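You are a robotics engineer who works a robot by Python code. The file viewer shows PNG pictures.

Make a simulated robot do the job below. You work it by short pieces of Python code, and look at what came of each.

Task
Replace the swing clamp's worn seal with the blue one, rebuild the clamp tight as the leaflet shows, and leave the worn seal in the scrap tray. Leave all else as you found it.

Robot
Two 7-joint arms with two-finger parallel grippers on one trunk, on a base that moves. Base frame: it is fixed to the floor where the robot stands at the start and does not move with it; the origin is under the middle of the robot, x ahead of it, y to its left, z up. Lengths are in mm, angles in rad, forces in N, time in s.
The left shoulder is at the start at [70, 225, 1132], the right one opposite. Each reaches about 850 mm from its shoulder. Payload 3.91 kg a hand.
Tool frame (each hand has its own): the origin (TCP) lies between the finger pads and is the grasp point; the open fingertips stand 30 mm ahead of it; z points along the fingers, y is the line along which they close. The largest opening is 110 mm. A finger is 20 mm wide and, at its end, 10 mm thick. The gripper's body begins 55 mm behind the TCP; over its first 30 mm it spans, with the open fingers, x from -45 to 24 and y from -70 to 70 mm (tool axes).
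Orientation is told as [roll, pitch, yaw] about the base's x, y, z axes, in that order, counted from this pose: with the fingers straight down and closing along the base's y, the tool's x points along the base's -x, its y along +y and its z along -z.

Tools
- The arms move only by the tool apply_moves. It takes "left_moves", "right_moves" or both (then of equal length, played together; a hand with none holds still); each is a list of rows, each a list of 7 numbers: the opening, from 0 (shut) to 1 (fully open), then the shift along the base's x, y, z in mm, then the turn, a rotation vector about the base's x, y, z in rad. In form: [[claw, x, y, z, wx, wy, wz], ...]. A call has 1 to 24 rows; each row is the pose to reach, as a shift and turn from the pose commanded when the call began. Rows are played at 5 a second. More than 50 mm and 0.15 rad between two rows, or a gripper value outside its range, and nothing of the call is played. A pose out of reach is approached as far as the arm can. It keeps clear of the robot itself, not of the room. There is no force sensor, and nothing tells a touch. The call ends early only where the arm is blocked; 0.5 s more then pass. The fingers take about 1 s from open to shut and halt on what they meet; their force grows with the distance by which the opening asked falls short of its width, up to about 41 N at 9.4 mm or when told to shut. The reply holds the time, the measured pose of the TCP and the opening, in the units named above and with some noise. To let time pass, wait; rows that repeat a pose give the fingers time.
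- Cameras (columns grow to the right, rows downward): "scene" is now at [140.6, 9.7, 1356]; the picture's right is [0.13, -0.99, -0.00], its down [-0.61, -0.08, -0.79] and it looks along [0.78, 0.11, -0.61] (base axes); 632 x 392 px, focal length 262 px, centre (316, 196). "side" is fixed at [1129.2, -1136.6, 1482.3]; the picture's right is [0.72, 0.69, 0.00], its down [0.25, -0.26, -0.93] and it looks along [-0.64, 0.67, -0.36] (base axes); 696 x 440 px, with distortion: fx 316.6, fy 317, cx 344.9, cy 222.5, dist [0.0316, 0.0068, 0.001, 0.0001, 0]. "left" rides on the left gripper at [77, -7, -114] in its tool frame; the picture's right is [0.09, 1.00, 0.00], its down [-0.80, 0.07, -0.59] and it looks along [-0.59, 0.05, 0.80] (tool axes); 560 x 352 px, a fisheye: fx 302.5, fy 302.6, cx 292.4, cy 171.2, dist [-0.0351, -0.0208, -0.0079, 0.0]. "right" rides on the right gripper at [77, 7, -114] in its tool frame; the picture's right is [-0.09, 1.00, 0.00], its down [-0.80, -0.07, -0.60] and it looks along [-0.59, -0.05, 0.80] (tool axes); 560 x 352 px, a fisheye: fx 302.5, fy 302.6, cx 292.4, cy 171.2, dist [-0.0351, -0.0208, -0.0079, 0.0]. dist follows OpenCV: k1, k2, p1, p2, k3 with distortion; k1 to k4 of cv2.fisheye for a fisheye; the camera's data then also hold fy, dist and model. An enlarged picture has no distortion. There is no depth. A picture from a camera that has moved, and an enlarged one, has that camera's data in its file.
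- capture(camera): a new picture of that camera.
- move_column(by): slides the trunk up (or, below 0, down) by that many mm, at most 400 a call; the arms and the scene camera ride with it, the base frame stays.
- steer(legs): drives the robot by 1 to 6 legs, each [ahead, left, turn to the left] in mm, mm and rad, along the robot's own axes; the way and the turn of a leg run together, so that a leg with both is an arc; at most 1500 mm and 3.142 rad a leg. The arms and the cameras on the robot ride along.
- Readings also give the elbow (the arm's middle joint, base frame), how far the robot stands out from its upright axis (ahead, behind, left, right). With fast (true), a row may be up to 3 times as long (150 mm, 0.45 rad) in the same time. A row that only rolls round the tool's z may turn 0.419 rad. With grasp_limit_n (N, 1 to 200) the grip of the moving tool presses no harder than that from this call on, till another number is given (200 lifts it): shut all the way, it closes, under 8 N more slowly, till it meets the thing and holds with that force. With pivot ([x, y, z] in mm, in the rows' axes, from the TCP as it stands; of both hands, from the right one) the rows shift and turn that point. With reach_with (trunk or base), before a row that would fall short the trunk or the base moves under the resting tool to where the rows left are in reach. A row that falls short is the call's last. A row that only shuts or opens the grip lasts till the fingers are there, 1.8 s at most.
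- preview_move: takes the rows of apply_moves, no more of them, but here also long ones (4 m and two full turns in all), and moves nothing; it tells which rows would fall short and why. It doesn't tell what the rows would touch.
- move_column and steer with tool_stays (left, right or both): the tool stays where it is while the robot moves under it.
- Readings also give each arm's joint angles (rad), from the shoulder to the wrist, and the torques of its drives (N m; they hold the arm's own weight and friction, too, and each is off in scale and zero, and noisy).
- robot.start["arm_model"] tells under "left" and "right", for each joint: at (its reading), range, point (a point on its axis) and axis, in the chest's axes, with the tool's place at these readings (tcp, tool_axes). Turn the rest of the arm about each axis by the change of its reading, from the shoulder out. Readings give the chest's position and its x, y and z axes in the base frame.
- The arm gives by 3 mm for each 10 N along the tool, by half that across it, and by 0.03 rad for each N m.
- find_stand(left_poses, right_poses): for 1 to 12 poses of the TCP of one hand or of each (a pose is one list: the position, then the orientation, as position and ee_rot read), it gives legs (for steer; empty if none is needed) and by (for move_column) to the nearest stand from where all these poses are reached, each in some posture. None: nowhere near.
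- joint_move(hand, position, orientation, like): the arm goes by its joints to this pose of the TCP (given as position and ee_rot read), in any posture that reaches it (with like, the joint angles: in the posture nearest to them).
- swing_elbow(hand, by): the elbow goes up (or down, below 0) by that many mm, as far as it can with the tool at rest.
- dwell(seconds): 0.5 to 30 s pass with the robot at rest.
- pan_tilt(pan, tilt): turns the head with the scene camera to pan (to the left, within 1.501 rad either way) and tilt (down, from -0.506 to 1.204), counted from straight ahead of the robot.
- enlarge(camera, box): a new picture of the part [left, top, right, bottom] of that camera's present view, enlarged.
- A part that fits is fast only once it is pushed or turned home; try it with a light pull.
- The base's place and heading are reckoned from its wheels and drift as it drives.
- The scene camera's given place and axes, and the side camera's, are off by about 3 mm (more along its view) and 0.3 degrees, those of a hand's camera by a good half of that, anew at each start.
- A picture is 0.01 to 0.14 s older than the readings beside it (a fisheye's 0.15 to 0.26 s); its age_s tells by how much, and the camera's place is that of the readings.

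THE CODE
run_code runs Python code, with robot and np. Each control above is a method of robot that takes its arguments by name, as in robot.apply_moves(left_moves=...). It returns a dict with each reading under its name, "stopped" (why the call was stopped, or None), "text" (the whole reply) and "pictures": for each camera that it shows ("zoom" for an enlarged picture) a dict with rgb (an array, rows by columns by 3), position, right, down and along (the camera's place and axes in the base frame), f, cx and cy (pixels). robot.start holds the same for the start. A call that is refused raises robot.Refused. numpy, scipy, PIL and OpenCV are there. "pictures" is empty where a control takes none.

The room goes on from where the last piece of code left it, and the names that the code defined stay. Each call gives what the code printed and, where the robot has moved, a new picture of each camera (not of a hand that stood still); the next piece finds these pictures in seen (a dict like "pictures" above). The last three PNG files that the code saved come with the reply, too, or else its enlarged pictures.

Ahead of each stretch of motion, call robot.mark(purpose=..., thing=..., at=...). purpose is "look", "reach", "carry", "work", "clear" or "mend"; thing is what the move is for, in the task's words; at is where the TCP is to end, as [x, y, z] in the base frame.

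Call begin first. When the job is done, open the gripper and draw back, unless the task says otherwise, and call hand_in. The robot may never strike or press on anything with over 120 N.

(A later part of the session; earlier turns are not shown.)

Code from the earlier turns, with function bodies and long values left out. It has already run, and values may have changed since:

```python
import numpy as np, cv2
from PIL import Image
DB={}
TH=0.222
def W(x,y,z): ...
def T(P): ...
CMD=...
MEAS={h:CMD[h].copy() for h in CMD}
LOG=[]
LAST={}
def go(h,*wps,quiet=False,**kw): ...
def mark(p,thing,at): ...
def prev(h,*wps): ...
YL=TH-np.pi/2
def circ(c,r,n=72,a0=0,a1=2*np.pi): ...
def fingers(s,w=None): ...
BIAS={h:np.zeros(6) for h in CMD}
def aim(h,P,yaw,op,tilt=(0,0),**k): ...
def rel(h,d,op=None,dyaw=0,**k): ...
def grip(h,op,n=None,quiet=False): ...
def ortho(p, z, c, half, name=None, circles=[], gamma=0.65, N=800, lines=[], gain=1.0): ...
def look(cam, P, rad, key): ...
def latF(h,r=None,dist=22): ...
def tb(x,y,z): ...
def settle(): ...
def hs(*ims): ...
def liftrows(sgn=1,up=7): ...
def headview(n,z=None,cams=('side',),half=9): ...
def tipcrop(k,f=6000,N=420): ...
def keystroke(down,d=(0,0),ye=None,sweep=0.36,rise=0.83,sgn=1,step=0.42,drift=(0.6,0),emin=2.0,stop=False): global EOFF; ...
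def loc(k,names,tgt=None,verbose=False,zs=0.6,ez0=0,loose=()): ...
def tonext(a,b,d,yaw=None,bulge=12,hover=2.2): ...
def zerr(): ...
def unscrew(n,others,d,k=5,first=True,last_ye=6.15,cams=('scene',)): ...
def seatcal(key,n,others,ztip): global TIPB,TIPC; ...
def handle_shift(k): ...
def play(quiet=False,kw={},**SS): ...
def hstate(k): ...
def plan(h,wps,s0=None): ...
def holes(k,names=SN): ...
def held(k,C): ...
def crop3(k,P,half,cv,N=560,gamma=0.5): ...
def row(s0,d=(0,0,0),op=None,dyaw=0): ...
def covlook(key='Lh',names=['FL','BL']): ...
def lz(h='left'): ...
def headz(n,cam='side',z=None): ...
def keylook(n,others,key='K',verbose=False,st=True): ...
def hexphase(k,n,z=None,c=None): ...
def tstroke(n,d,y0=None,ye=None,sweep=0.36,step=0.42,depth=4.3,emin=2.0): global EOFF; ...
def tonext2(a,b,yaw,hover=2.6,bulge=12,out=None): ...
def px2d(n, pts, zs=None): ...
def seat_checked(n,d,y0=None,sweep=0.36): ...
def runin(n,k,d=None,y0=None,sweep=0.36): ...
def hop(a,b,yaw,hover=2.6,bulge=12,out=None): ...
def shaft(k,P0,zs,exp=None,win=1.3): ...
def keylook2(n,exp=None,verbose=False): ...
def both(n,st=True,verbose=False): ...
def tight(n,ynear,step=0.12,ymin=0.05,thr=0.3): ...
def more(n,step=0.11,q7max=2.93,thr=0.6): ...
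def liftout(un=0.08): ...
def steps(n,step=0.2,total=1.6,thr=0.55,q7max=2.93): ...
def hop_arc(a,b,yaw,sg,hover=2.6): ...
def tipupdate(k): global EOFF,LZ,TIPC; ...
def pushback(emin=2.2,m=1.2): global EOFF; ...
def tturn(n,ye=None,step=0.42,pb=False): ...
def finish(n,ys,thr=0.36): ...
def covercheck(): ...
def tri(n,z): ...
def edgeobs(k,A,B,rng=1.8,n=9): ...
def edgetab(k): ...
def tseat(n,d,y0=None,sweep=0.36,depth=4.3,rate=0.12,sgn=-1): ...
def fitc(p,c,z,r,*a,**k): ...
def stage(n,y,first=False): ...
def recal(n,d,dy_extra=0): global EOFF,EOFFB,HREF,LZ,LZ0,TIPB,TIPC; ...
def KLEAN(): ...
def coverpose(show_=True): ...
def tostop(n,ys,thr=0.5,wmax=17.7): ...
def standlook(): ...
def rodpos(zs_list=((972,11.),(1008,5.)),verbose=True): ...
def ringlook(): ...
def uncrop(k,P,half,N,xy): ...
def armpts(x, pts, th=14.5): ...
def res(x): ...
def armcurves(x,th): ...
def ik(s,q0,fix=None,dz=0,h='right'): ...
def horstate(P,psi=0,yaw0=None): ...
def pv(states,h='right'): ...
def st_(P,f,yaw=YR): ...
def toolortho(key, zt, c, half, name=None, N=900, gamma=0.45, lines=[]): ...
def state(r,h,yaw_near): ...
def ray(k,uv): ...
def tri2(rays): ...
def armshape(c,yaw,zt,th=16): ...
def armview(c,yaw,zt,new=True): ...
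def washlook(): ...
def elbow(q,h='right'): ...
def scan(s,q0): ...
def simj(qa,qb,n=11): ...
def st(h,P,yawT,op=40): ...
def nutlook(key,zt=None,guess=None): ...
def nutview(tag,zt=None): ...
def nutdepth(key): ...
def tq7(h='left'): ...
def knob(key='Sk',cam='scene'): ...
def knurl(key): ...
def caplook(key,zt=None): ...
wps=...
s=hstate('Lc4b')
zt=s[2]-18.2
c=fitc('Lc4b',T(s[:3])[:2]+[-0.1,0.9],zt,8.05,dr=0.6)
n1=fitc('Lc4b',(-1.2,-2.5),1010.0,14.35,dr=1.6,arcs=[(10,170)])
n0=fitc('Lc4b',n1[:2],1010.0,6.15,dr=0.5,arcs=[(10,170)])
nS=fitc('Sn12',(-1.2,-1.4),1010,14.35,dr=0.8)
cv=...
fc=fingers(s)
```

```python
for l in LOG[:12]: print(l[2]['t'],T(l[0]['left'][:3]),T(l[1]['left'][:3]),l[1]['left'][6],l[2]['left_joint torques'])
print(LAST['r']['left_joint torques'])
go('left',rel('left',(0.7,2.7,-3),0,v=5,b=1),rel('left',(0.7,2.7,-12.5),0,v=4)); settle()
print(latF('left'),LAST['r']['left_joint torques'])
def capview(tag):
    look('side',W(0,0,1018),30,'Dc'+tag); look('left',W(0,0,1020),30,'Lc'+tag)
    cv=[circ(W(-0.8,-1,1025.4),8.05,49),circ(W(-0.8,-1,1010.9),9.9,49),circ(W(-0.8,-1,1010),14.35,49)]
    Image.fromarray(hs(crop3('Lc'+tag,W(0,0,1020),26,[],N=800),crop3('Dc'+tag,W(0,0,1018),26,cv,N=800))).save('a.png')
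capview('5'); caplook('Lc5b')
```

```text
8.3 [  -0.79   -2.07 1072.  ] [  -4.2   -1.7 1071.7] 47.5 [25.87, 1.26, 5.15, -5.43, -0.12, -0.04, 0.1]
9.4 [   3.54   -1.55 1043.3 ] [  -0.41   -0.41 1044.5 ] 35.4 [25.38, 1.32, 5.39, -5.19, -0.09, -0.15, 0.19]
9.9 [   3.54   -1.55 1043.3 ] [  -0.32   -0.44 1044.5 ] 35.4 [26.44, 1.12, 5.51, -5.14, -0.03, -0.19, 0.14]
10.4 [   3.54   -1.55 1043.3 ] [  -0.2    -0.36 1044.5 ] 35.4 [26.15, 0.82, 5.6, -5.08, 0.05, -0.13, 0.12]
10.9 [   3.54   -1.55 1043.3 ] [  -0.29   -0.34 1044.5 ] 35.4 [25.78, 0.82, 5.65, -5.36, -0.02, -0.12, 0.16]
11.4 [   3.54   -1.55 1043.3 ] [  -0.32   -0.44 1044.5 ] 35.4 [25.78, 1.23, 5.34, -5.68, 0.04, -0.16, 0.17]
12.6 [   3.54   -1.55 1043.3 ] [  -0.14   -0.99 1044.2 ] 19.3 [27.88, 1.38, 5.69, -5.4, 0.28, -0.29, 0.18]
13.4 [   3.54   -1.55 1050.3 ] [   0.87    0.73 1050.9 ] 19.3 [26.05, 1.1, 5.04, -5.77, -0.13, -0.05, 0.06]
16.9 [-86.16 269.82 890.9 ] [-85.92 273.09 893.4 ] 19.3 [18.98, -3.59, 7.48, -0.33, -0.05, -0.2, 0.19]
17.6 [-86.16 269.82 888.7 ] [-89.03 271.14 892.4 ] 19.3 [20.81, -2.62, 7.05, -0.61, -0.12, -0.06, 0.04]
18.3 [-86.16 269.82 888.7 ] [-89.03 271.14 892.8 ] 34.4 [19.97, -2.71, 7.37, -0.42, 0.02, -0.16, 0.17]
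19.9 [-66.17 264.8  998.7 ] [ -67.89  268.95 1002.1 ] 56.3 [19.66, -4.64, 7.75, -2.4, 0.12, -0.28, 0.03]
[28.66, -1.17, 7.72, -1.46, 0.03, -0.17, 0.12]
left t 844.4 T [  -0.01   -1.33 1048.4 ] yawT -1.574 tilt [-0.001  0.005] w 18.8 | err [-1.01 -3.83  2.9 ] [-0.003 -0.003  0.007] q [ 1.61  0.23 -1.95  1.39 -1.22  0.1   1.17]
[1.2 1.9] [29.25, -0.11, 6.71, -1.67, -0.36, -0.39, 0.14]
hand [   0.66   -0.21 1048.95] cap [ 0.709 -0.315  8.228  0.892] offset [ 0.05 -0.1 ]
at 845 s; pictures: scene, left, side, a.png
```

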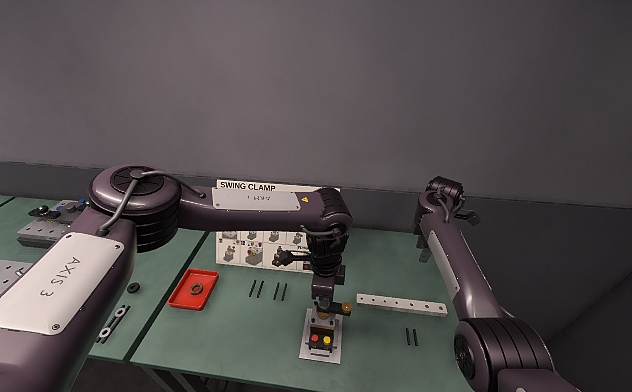

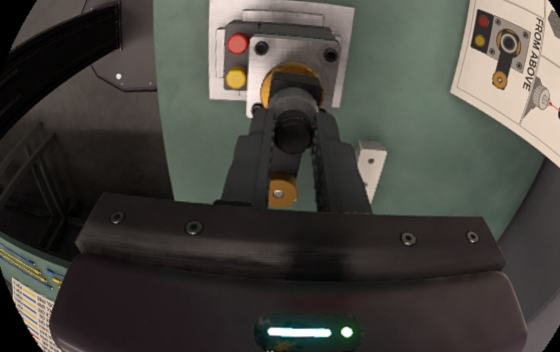

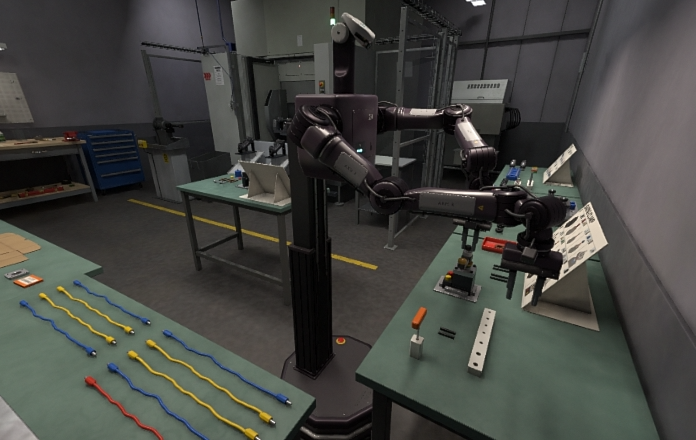

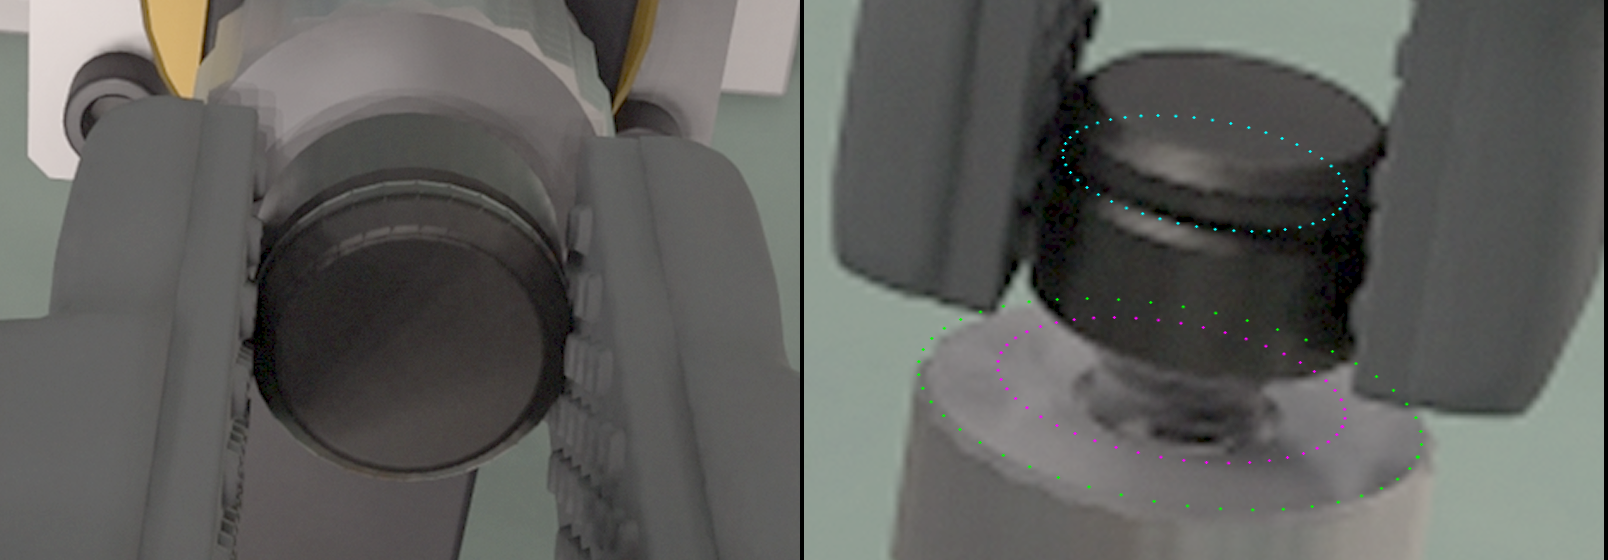

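```python
mark('work','cap',W(-0.6,-1,1043))
go('left',rel('left',(-0.6,-0.2,-3),0,v=3,b=0.5),rel('left',(-0.6,-0.2,-9.5),0,v=3)); settle()
print(latF('left'),LAST['r']['left_joint torques'],T(MEAS['left'][:3]))
capview('6'); caplook('Lc6b')
print([k for k in DB if k[0]=='D'][:12])
Image.fromarray(hs(*[crop3(k,W(0,0,1015),26,[circ(W(-0.4,-0.5,1025.4),8.05,49),circ(W(-0.4,-0.5,1010.9),9.9,49)],N=620) for k in('D1','D3','Dc6')])).save('b.png')
```

```text
left t 845.9 T [  -0.38    0.61 1044.9 ] yawT -1.573 tilt [ 0.002 -0.001] w 18.8 | err [-0.78 -1.69  8.9 ] [-0.002  0.     0.002] q [ 1.6   0.22 -1.95  1.38 -1.21  0.09  1.17]
[ 1.5 -0.7] [20.88, -1.51, 4.03, -1.16, 0.36, -0.23, 0.15] [  -0.36    0.7  1044.9 ]
hand [   0.36   -2.22 1045.07] cap [ 0.297 -2.337  8.266  0.908] offset [-0.06 -0.12]
['D1', 'D00', 'D02', 'D2', 'D3', 'D4', 'D5', 'Dnut0', 'Dnut1', 'Dnut2', 'D6', 'Darm0']
at 846 s; pictures: scene, left, side, a.png, b.png
```

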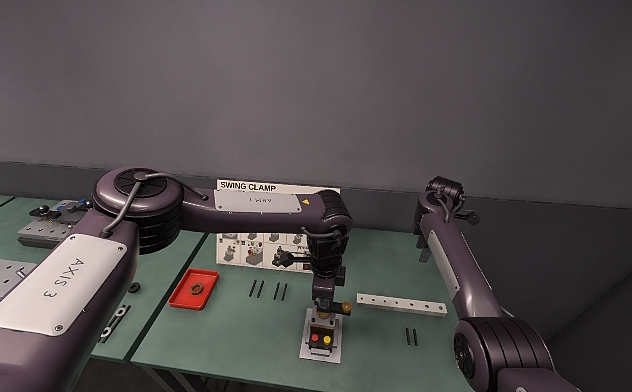

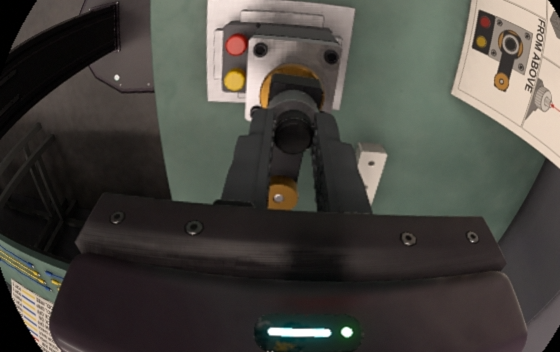

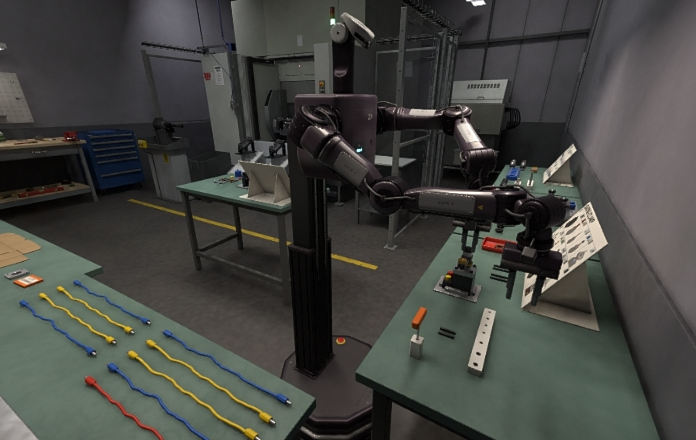

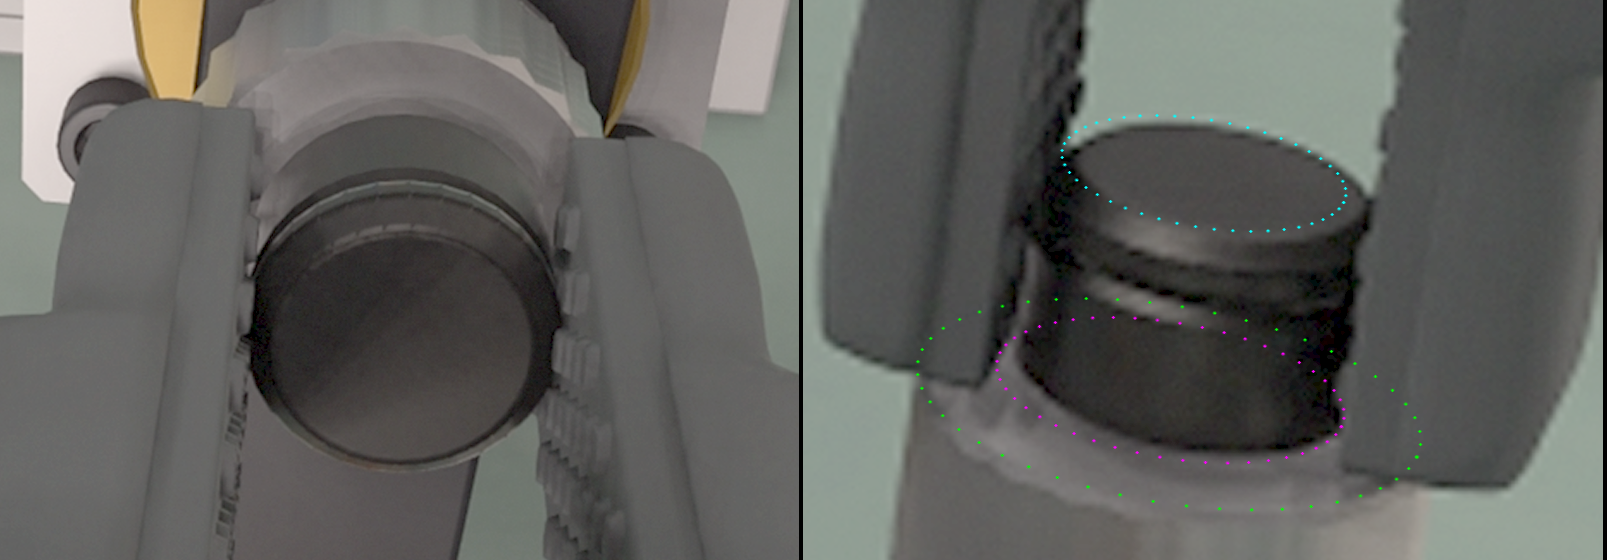

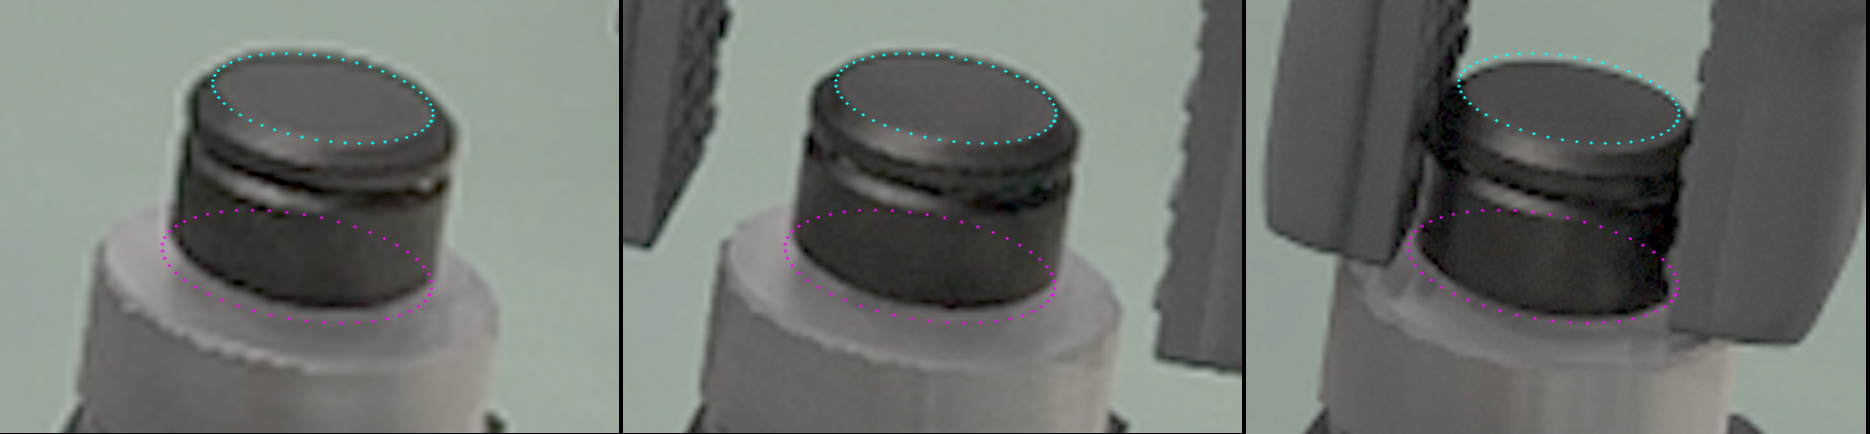

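```python
s=CMD['left'].copy()
play(left=np.vstack([row(s,(0,0,2.7)),row(s,(0,0,5.3))]))
print(LAST['r']['left_joint torques'])
s=CMD['left'].copy()
play(kw=dict(grasp_limit_n=1.5),left=np.vstack([row(s,(0,0,0.3)),row(s,(0,0,0.8)),row(s,(0,0,2.5)),row(s,(0,0,4.5)),row(s,(0,0,6.5))])); settle()
print(LAST['r']['left_joint torques'],T(MEAS['left'][:3]),MEAS['left'][6])
capview('7')
Image.fromarray(hs(*[crop3(k,W(0,0,1015),26,[circ(W(-0.4,-0.5,1025.4),8.05,49),circ(W(-0.4,-0.5,1010.9),9.9,49)],N=620) for k in('D3','Dc6','Dc7')])).save('b.png')
```

```text
left t 847.1 T [  -0.57    0.24 1045.9 ] yawT -1.575 tilt [ 0.    -0.001] w 18.8 | err [-0.97 -2.06  4.6 ] [-0.004 -0.002  0.001] q [ 1.61  0.23 -1.95  1.4  -1.21  0.09  1.17]
[26.12, -0.36, 6.79, -0.87, -0.35, -0.35, 0.17]
left t 848.5 T [  -0.41    0.51 1048.6 ] yawT -1.574 tilt [-0.001  0.003] w 19.9 | err [-0.81 -1.79  0.8 ] [-0.003 -0.003  0.005] q [ 1.61  0.24 -1.94  1.4  -1.22  0.1   1.18]
[30.25, -0.93, 7.98, -0.8, -0.01, -0.2, 0.17] [  -0.28    0.17 1048.7 ] 19.8
at 849 s; pictures: scene, left, side, a.png, b.png
```

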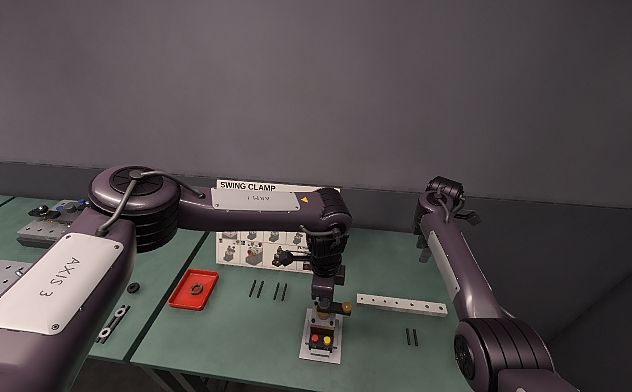

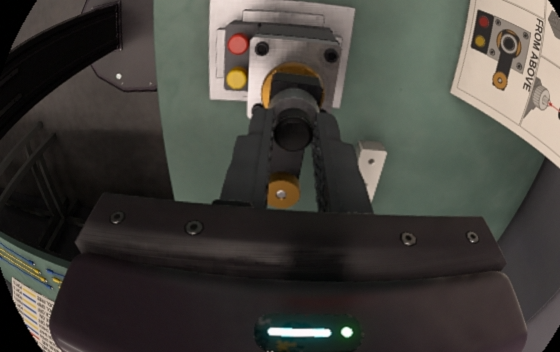

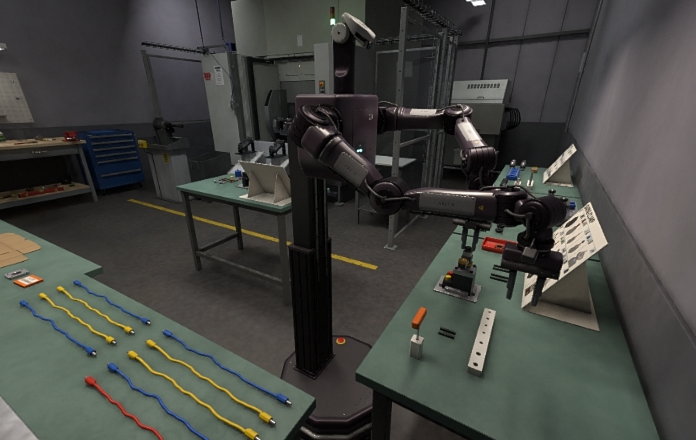

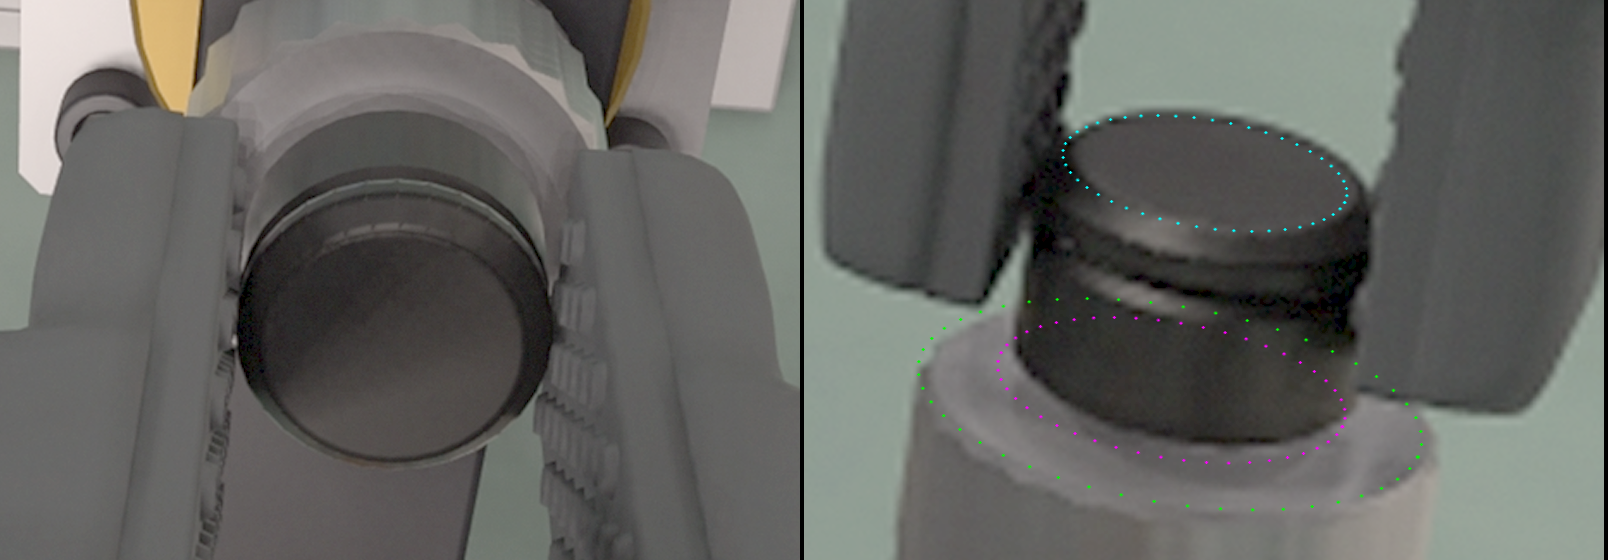

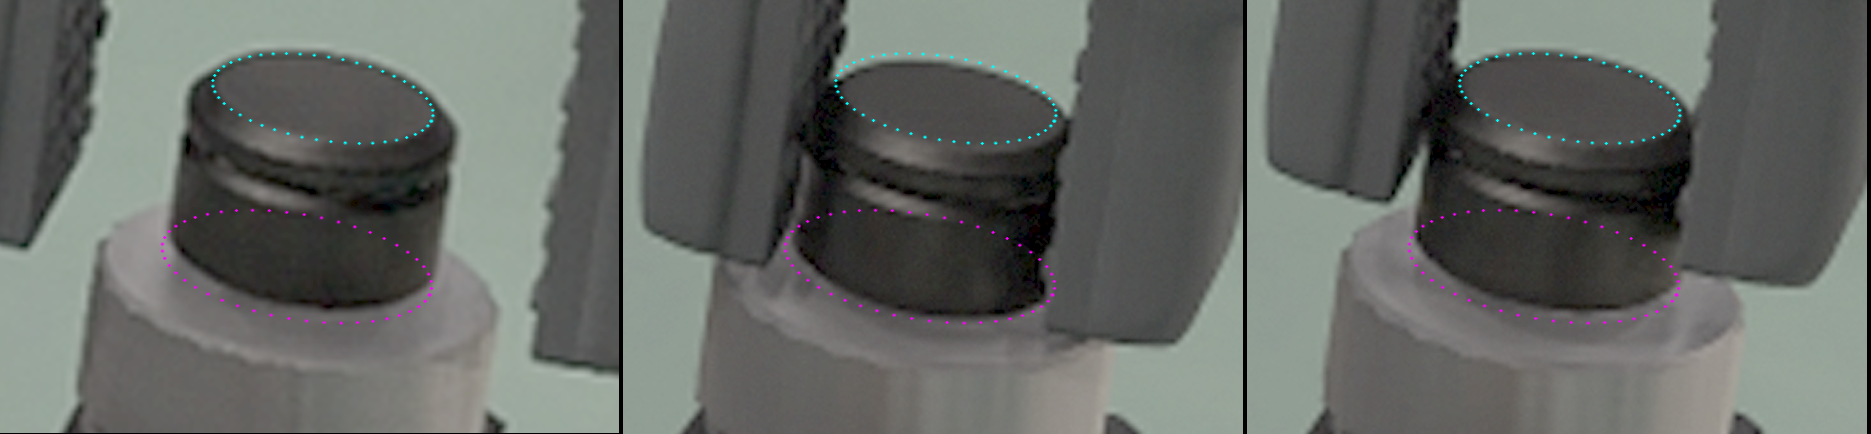

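```python
mark('clear','cap',W(-60,190,1110))
s=CMD['left'].copy(); s[6]=60
S=np.vstack([s,plan('left',[rel('left',(0,0,36),60,v=22,b=14),aim('left',W(-60,190,1110),YL,60,v=42)],s0=s)])
print(pv(S,'left'))
play(kw=dict(grasp_limit_n=200),left=S)
look('side',W(0,-10,955),100,'DF'); look('scene',W(-10,-10,950),100,'SF')
Image.fromarray(hs(*[crop3(k,W(0,-10,960),110,[],N=900) for k in('D1','DF')])).save('a.png')
print([k for k in DB if k[0]=='S'][:12])
look('scene',W(215,140,1010),230,'SLf')
Image.fromarray(DB['SF']['rgb']).save('b.png'); Image.fromarray(DB['SLf']['rgb']).save('c.png')
```

```text
every row is in reach
left t 851.7 T [ -59.48  194.37 1111.3 ] yawT -1.576 tilt [-0.003  0.003] w 59.7 | err [-0.38  3.57  4.3 ] [-0.005 -0.005  0.004] q [ 1.9   0.87 -2.09  1.92 -1.25  0.11  1.  ]
['S0', 'S1', 'S3', 'Snut0', 'S6', 'Sbar', 'Srod', 'Skey', 'SK1', 'Sg', 'Sw', 'Sp']
at 852 s; pictures: scene, left, side, a.png, b.png, c.png
```

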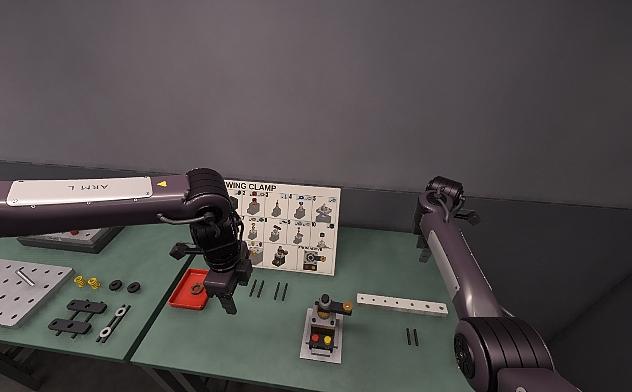

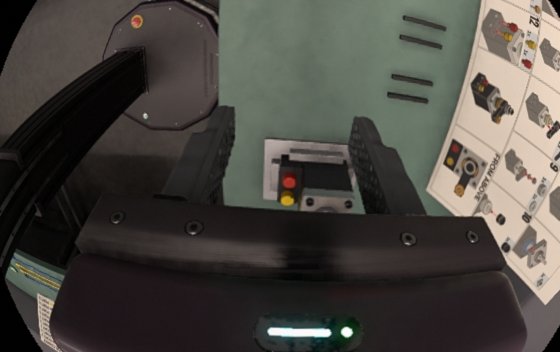

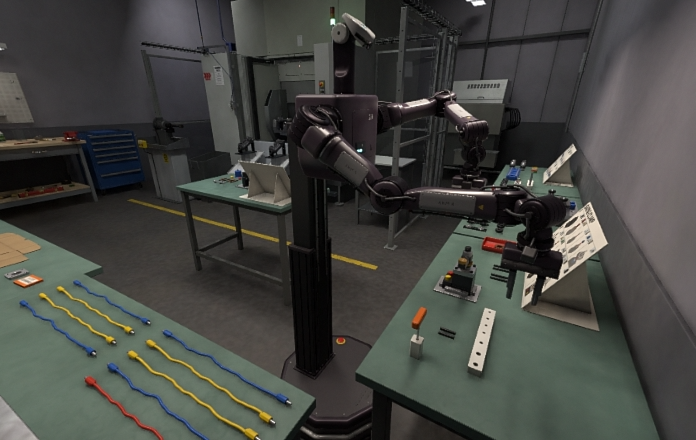

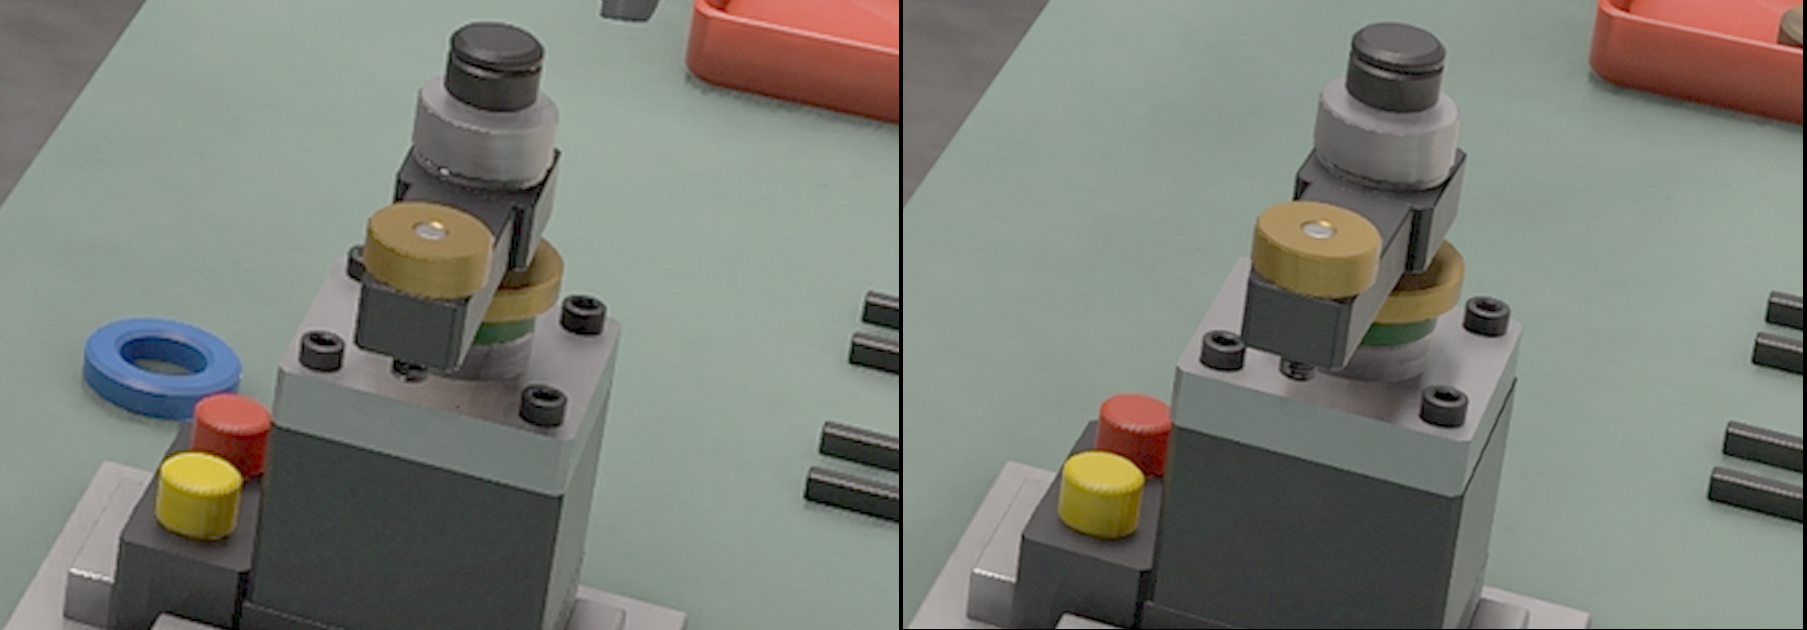

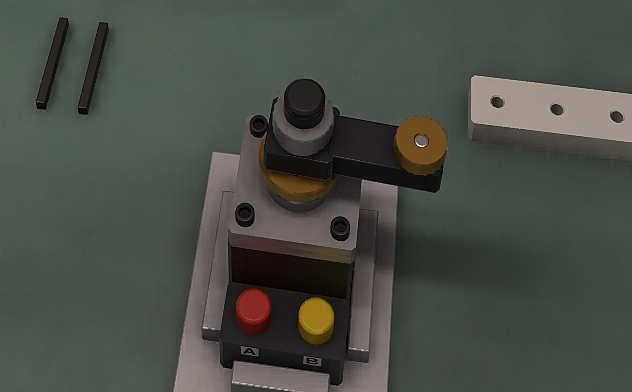

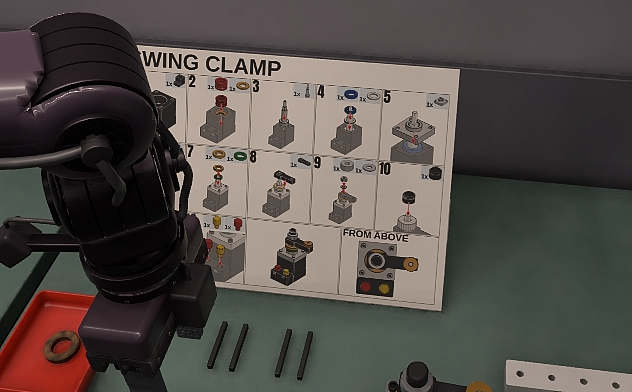

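```python
a=robot.start['pictures']['side']['rgb']; b=robot.capture(camera='side')['pictures']['side']['rgb']
cr=lambda x:cv2.resize(x[140:440,340:660],None,fx=2.8,fy=2.8,interpolation=cv2.INTER_CUBIC)
Image.fromarray(hs(cr(a),cr(b))).save('a.png')
look('scene',W(70,429,865),90,'Stf'); look('side',W(-41,-371,920),90,'Dkf'); look('side',W(0,0,960),40,'Dcf')
Image.fromarray(hs(DB['Stf']['rgb'],DB['Dkf']['rgb'],DB['Dcf']['rgb'])).save('b.png')
print(LAST['r']['text'])
```

```text
t: 851.7
left_position: [666.2, 12.5, 1111.3]
left_ee_rot: [-0.003, -0.002, -1.35]
left_gripper_width: 59.7
left_joint angles: [1.897, 0.874, -2.087, 1.915, -1.255, 0.108, 1.002]
left_joint torques: [21.86, -2.53, 7.62, -1.18, -0.17, -0.12, 0.2]
left_elbow: [444.7, 174.2, 1463.2]
right_position: [986.9, -377.8, 1065.8]
right_ee_rot: [0.002, 0.001, 1.799]
right_gripper_width: 40.0
right_joint angles: [0.93, -0.044, -0.119, 0.737, 0.641, -1.686, -2.107]
right_joint torques: [18.81, -0.48, -0.09, 7.62, -0.06, 0.04, 0.02]
right_elbow: [644.6, -451.3, 1243.3]
left joints allow a turn about the tool's z of: [4.014, -1.92]
trunk travel left (down, up): [-902.0, 38.0]
robot x, y, heading: [275.3, -322.9, 0.227]
stands out: [732.0, 265.0, 523.0, 318.0]
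chest position: [285.8, -316.1, 1407.0]
chest axes: [[0.9753, 0.2211, -0.0046], [-0.2211, 0.9753, -0.0012], [0.0042, 0.0021, 1.0]]
head pan, tilt: [0.134, 0.654]
at 852 s; pictures: a.png
```

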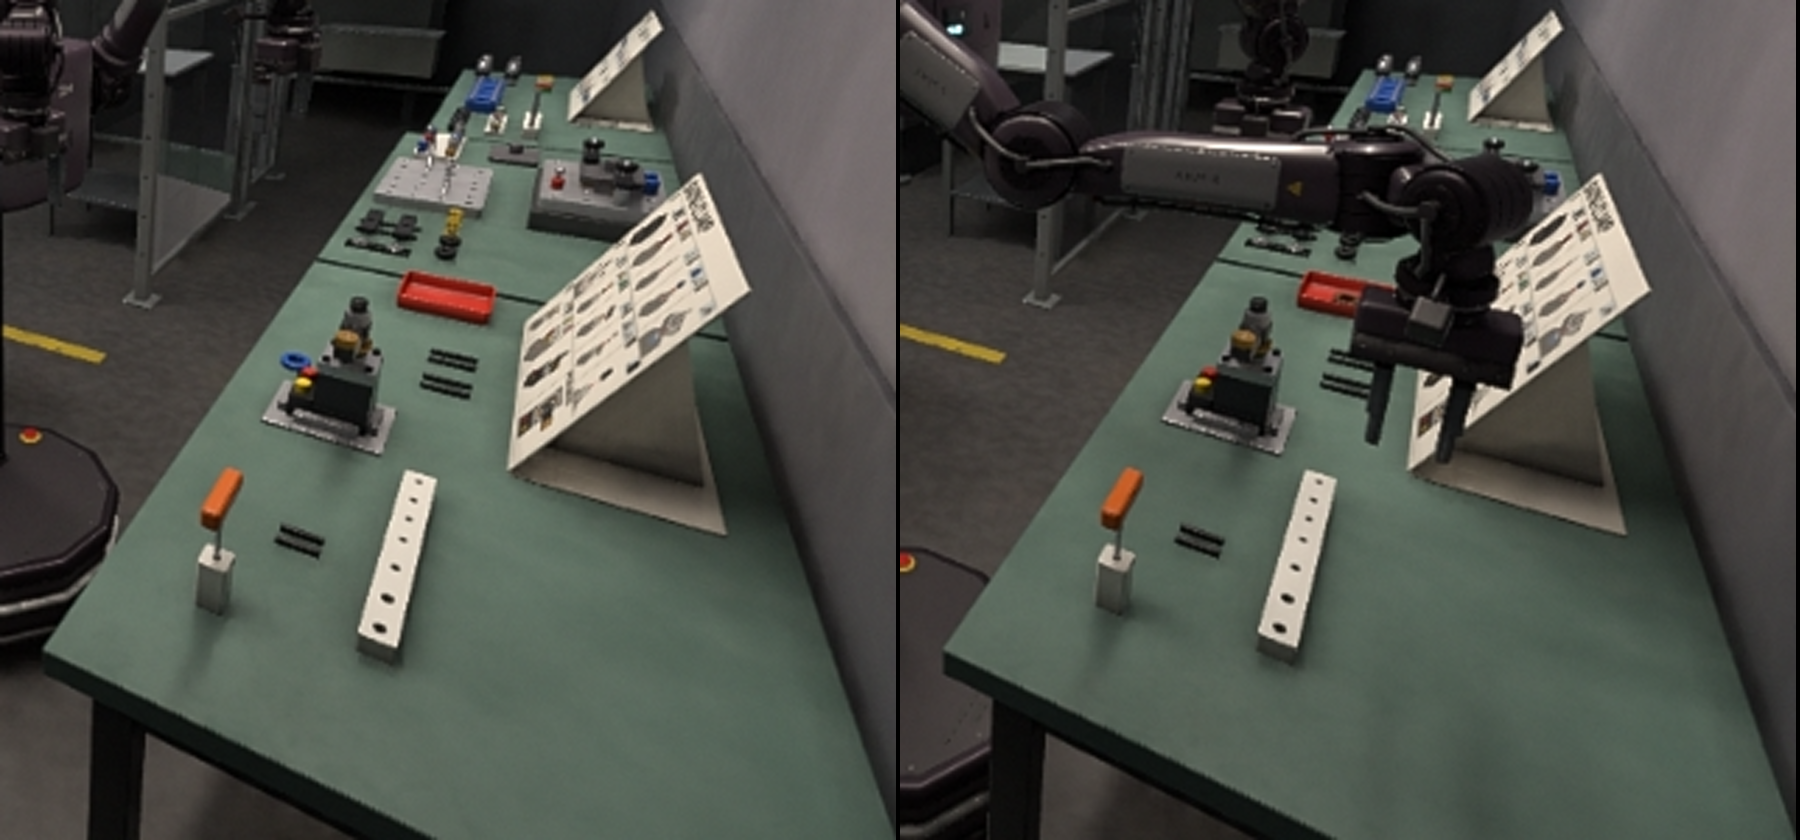

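View b.png

```text
The path b.png is not an absolute path, it should start with `/`. Maybe you meant /b.png?
```

```python
Image.fromarray(hs(DB['Stf']['rgb'],DB['Dkf']['rgb'],DB['Dcf']['rgb'])).save('final.png')
```

```text
at 852 s; pictures: none, as the robot has not moved
```

```python
look('scene',W(70,429,865),90,'Stf'); look('side',W(-41,-371,920),90,'Dkf'); look('side',W(0,0,965),50,'Dcf')
ims=[cv2.resize(DB[k]['rgb'],None,fx=420/DB[k]['rgb'].shape[0],fy=420/DB[k]['rgb'].shape[0]) for k in('Stf','Dkf','Dcf')]
print([i.shape for i in ims]); Image.fromarray(np.hstack(ims)).save('a.png')
```

```text
[(420, 677, 3), (420, 663, 3), (420, 663, 3)]
at 852 s; pictures: none, as the robot has not moved
```

```python
import os
print(os.path.abspath('a.png'),os.path.getsize('a.png'))
Image.fromarray(DB['Stf']['rgb']).save('tray.png')
```

```text
/workdir/runs/start0/a.png 765776
at 852 s; pictures: tray.png
```

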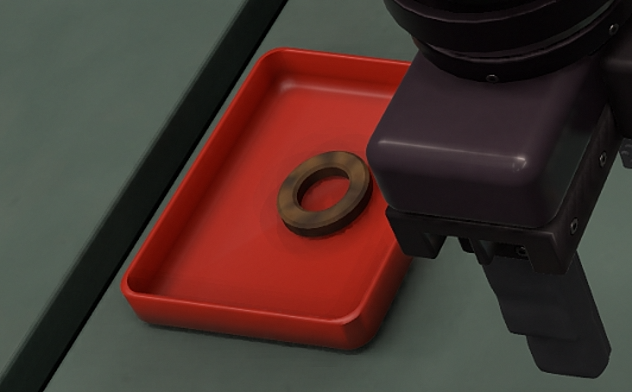

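```python
Image.fromarray(DB['Dkf']['rgb']).save('key.png'); Image.fromarray(DB['Dcf']['rgb']).save('clamp.png')
```

```text
at 852 s; pictures: key.png, clamp.png
```

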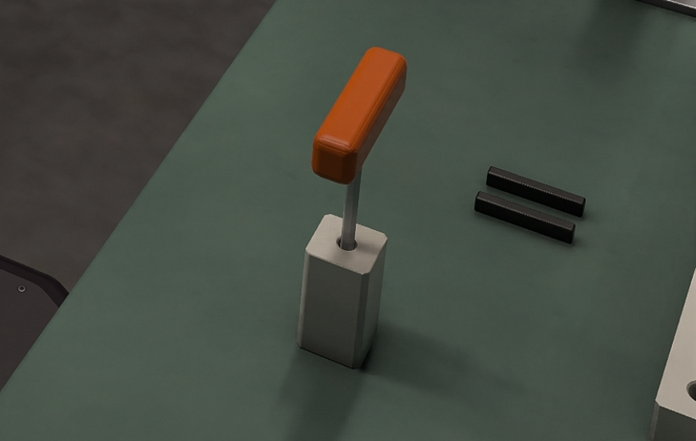

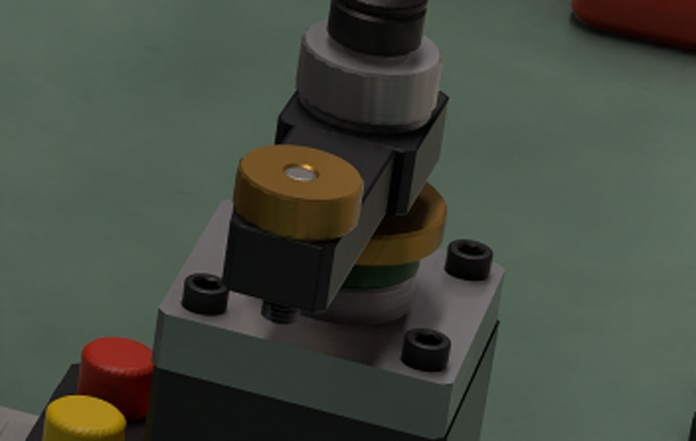

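Request:
hand_in()

```text
Handed in.
```

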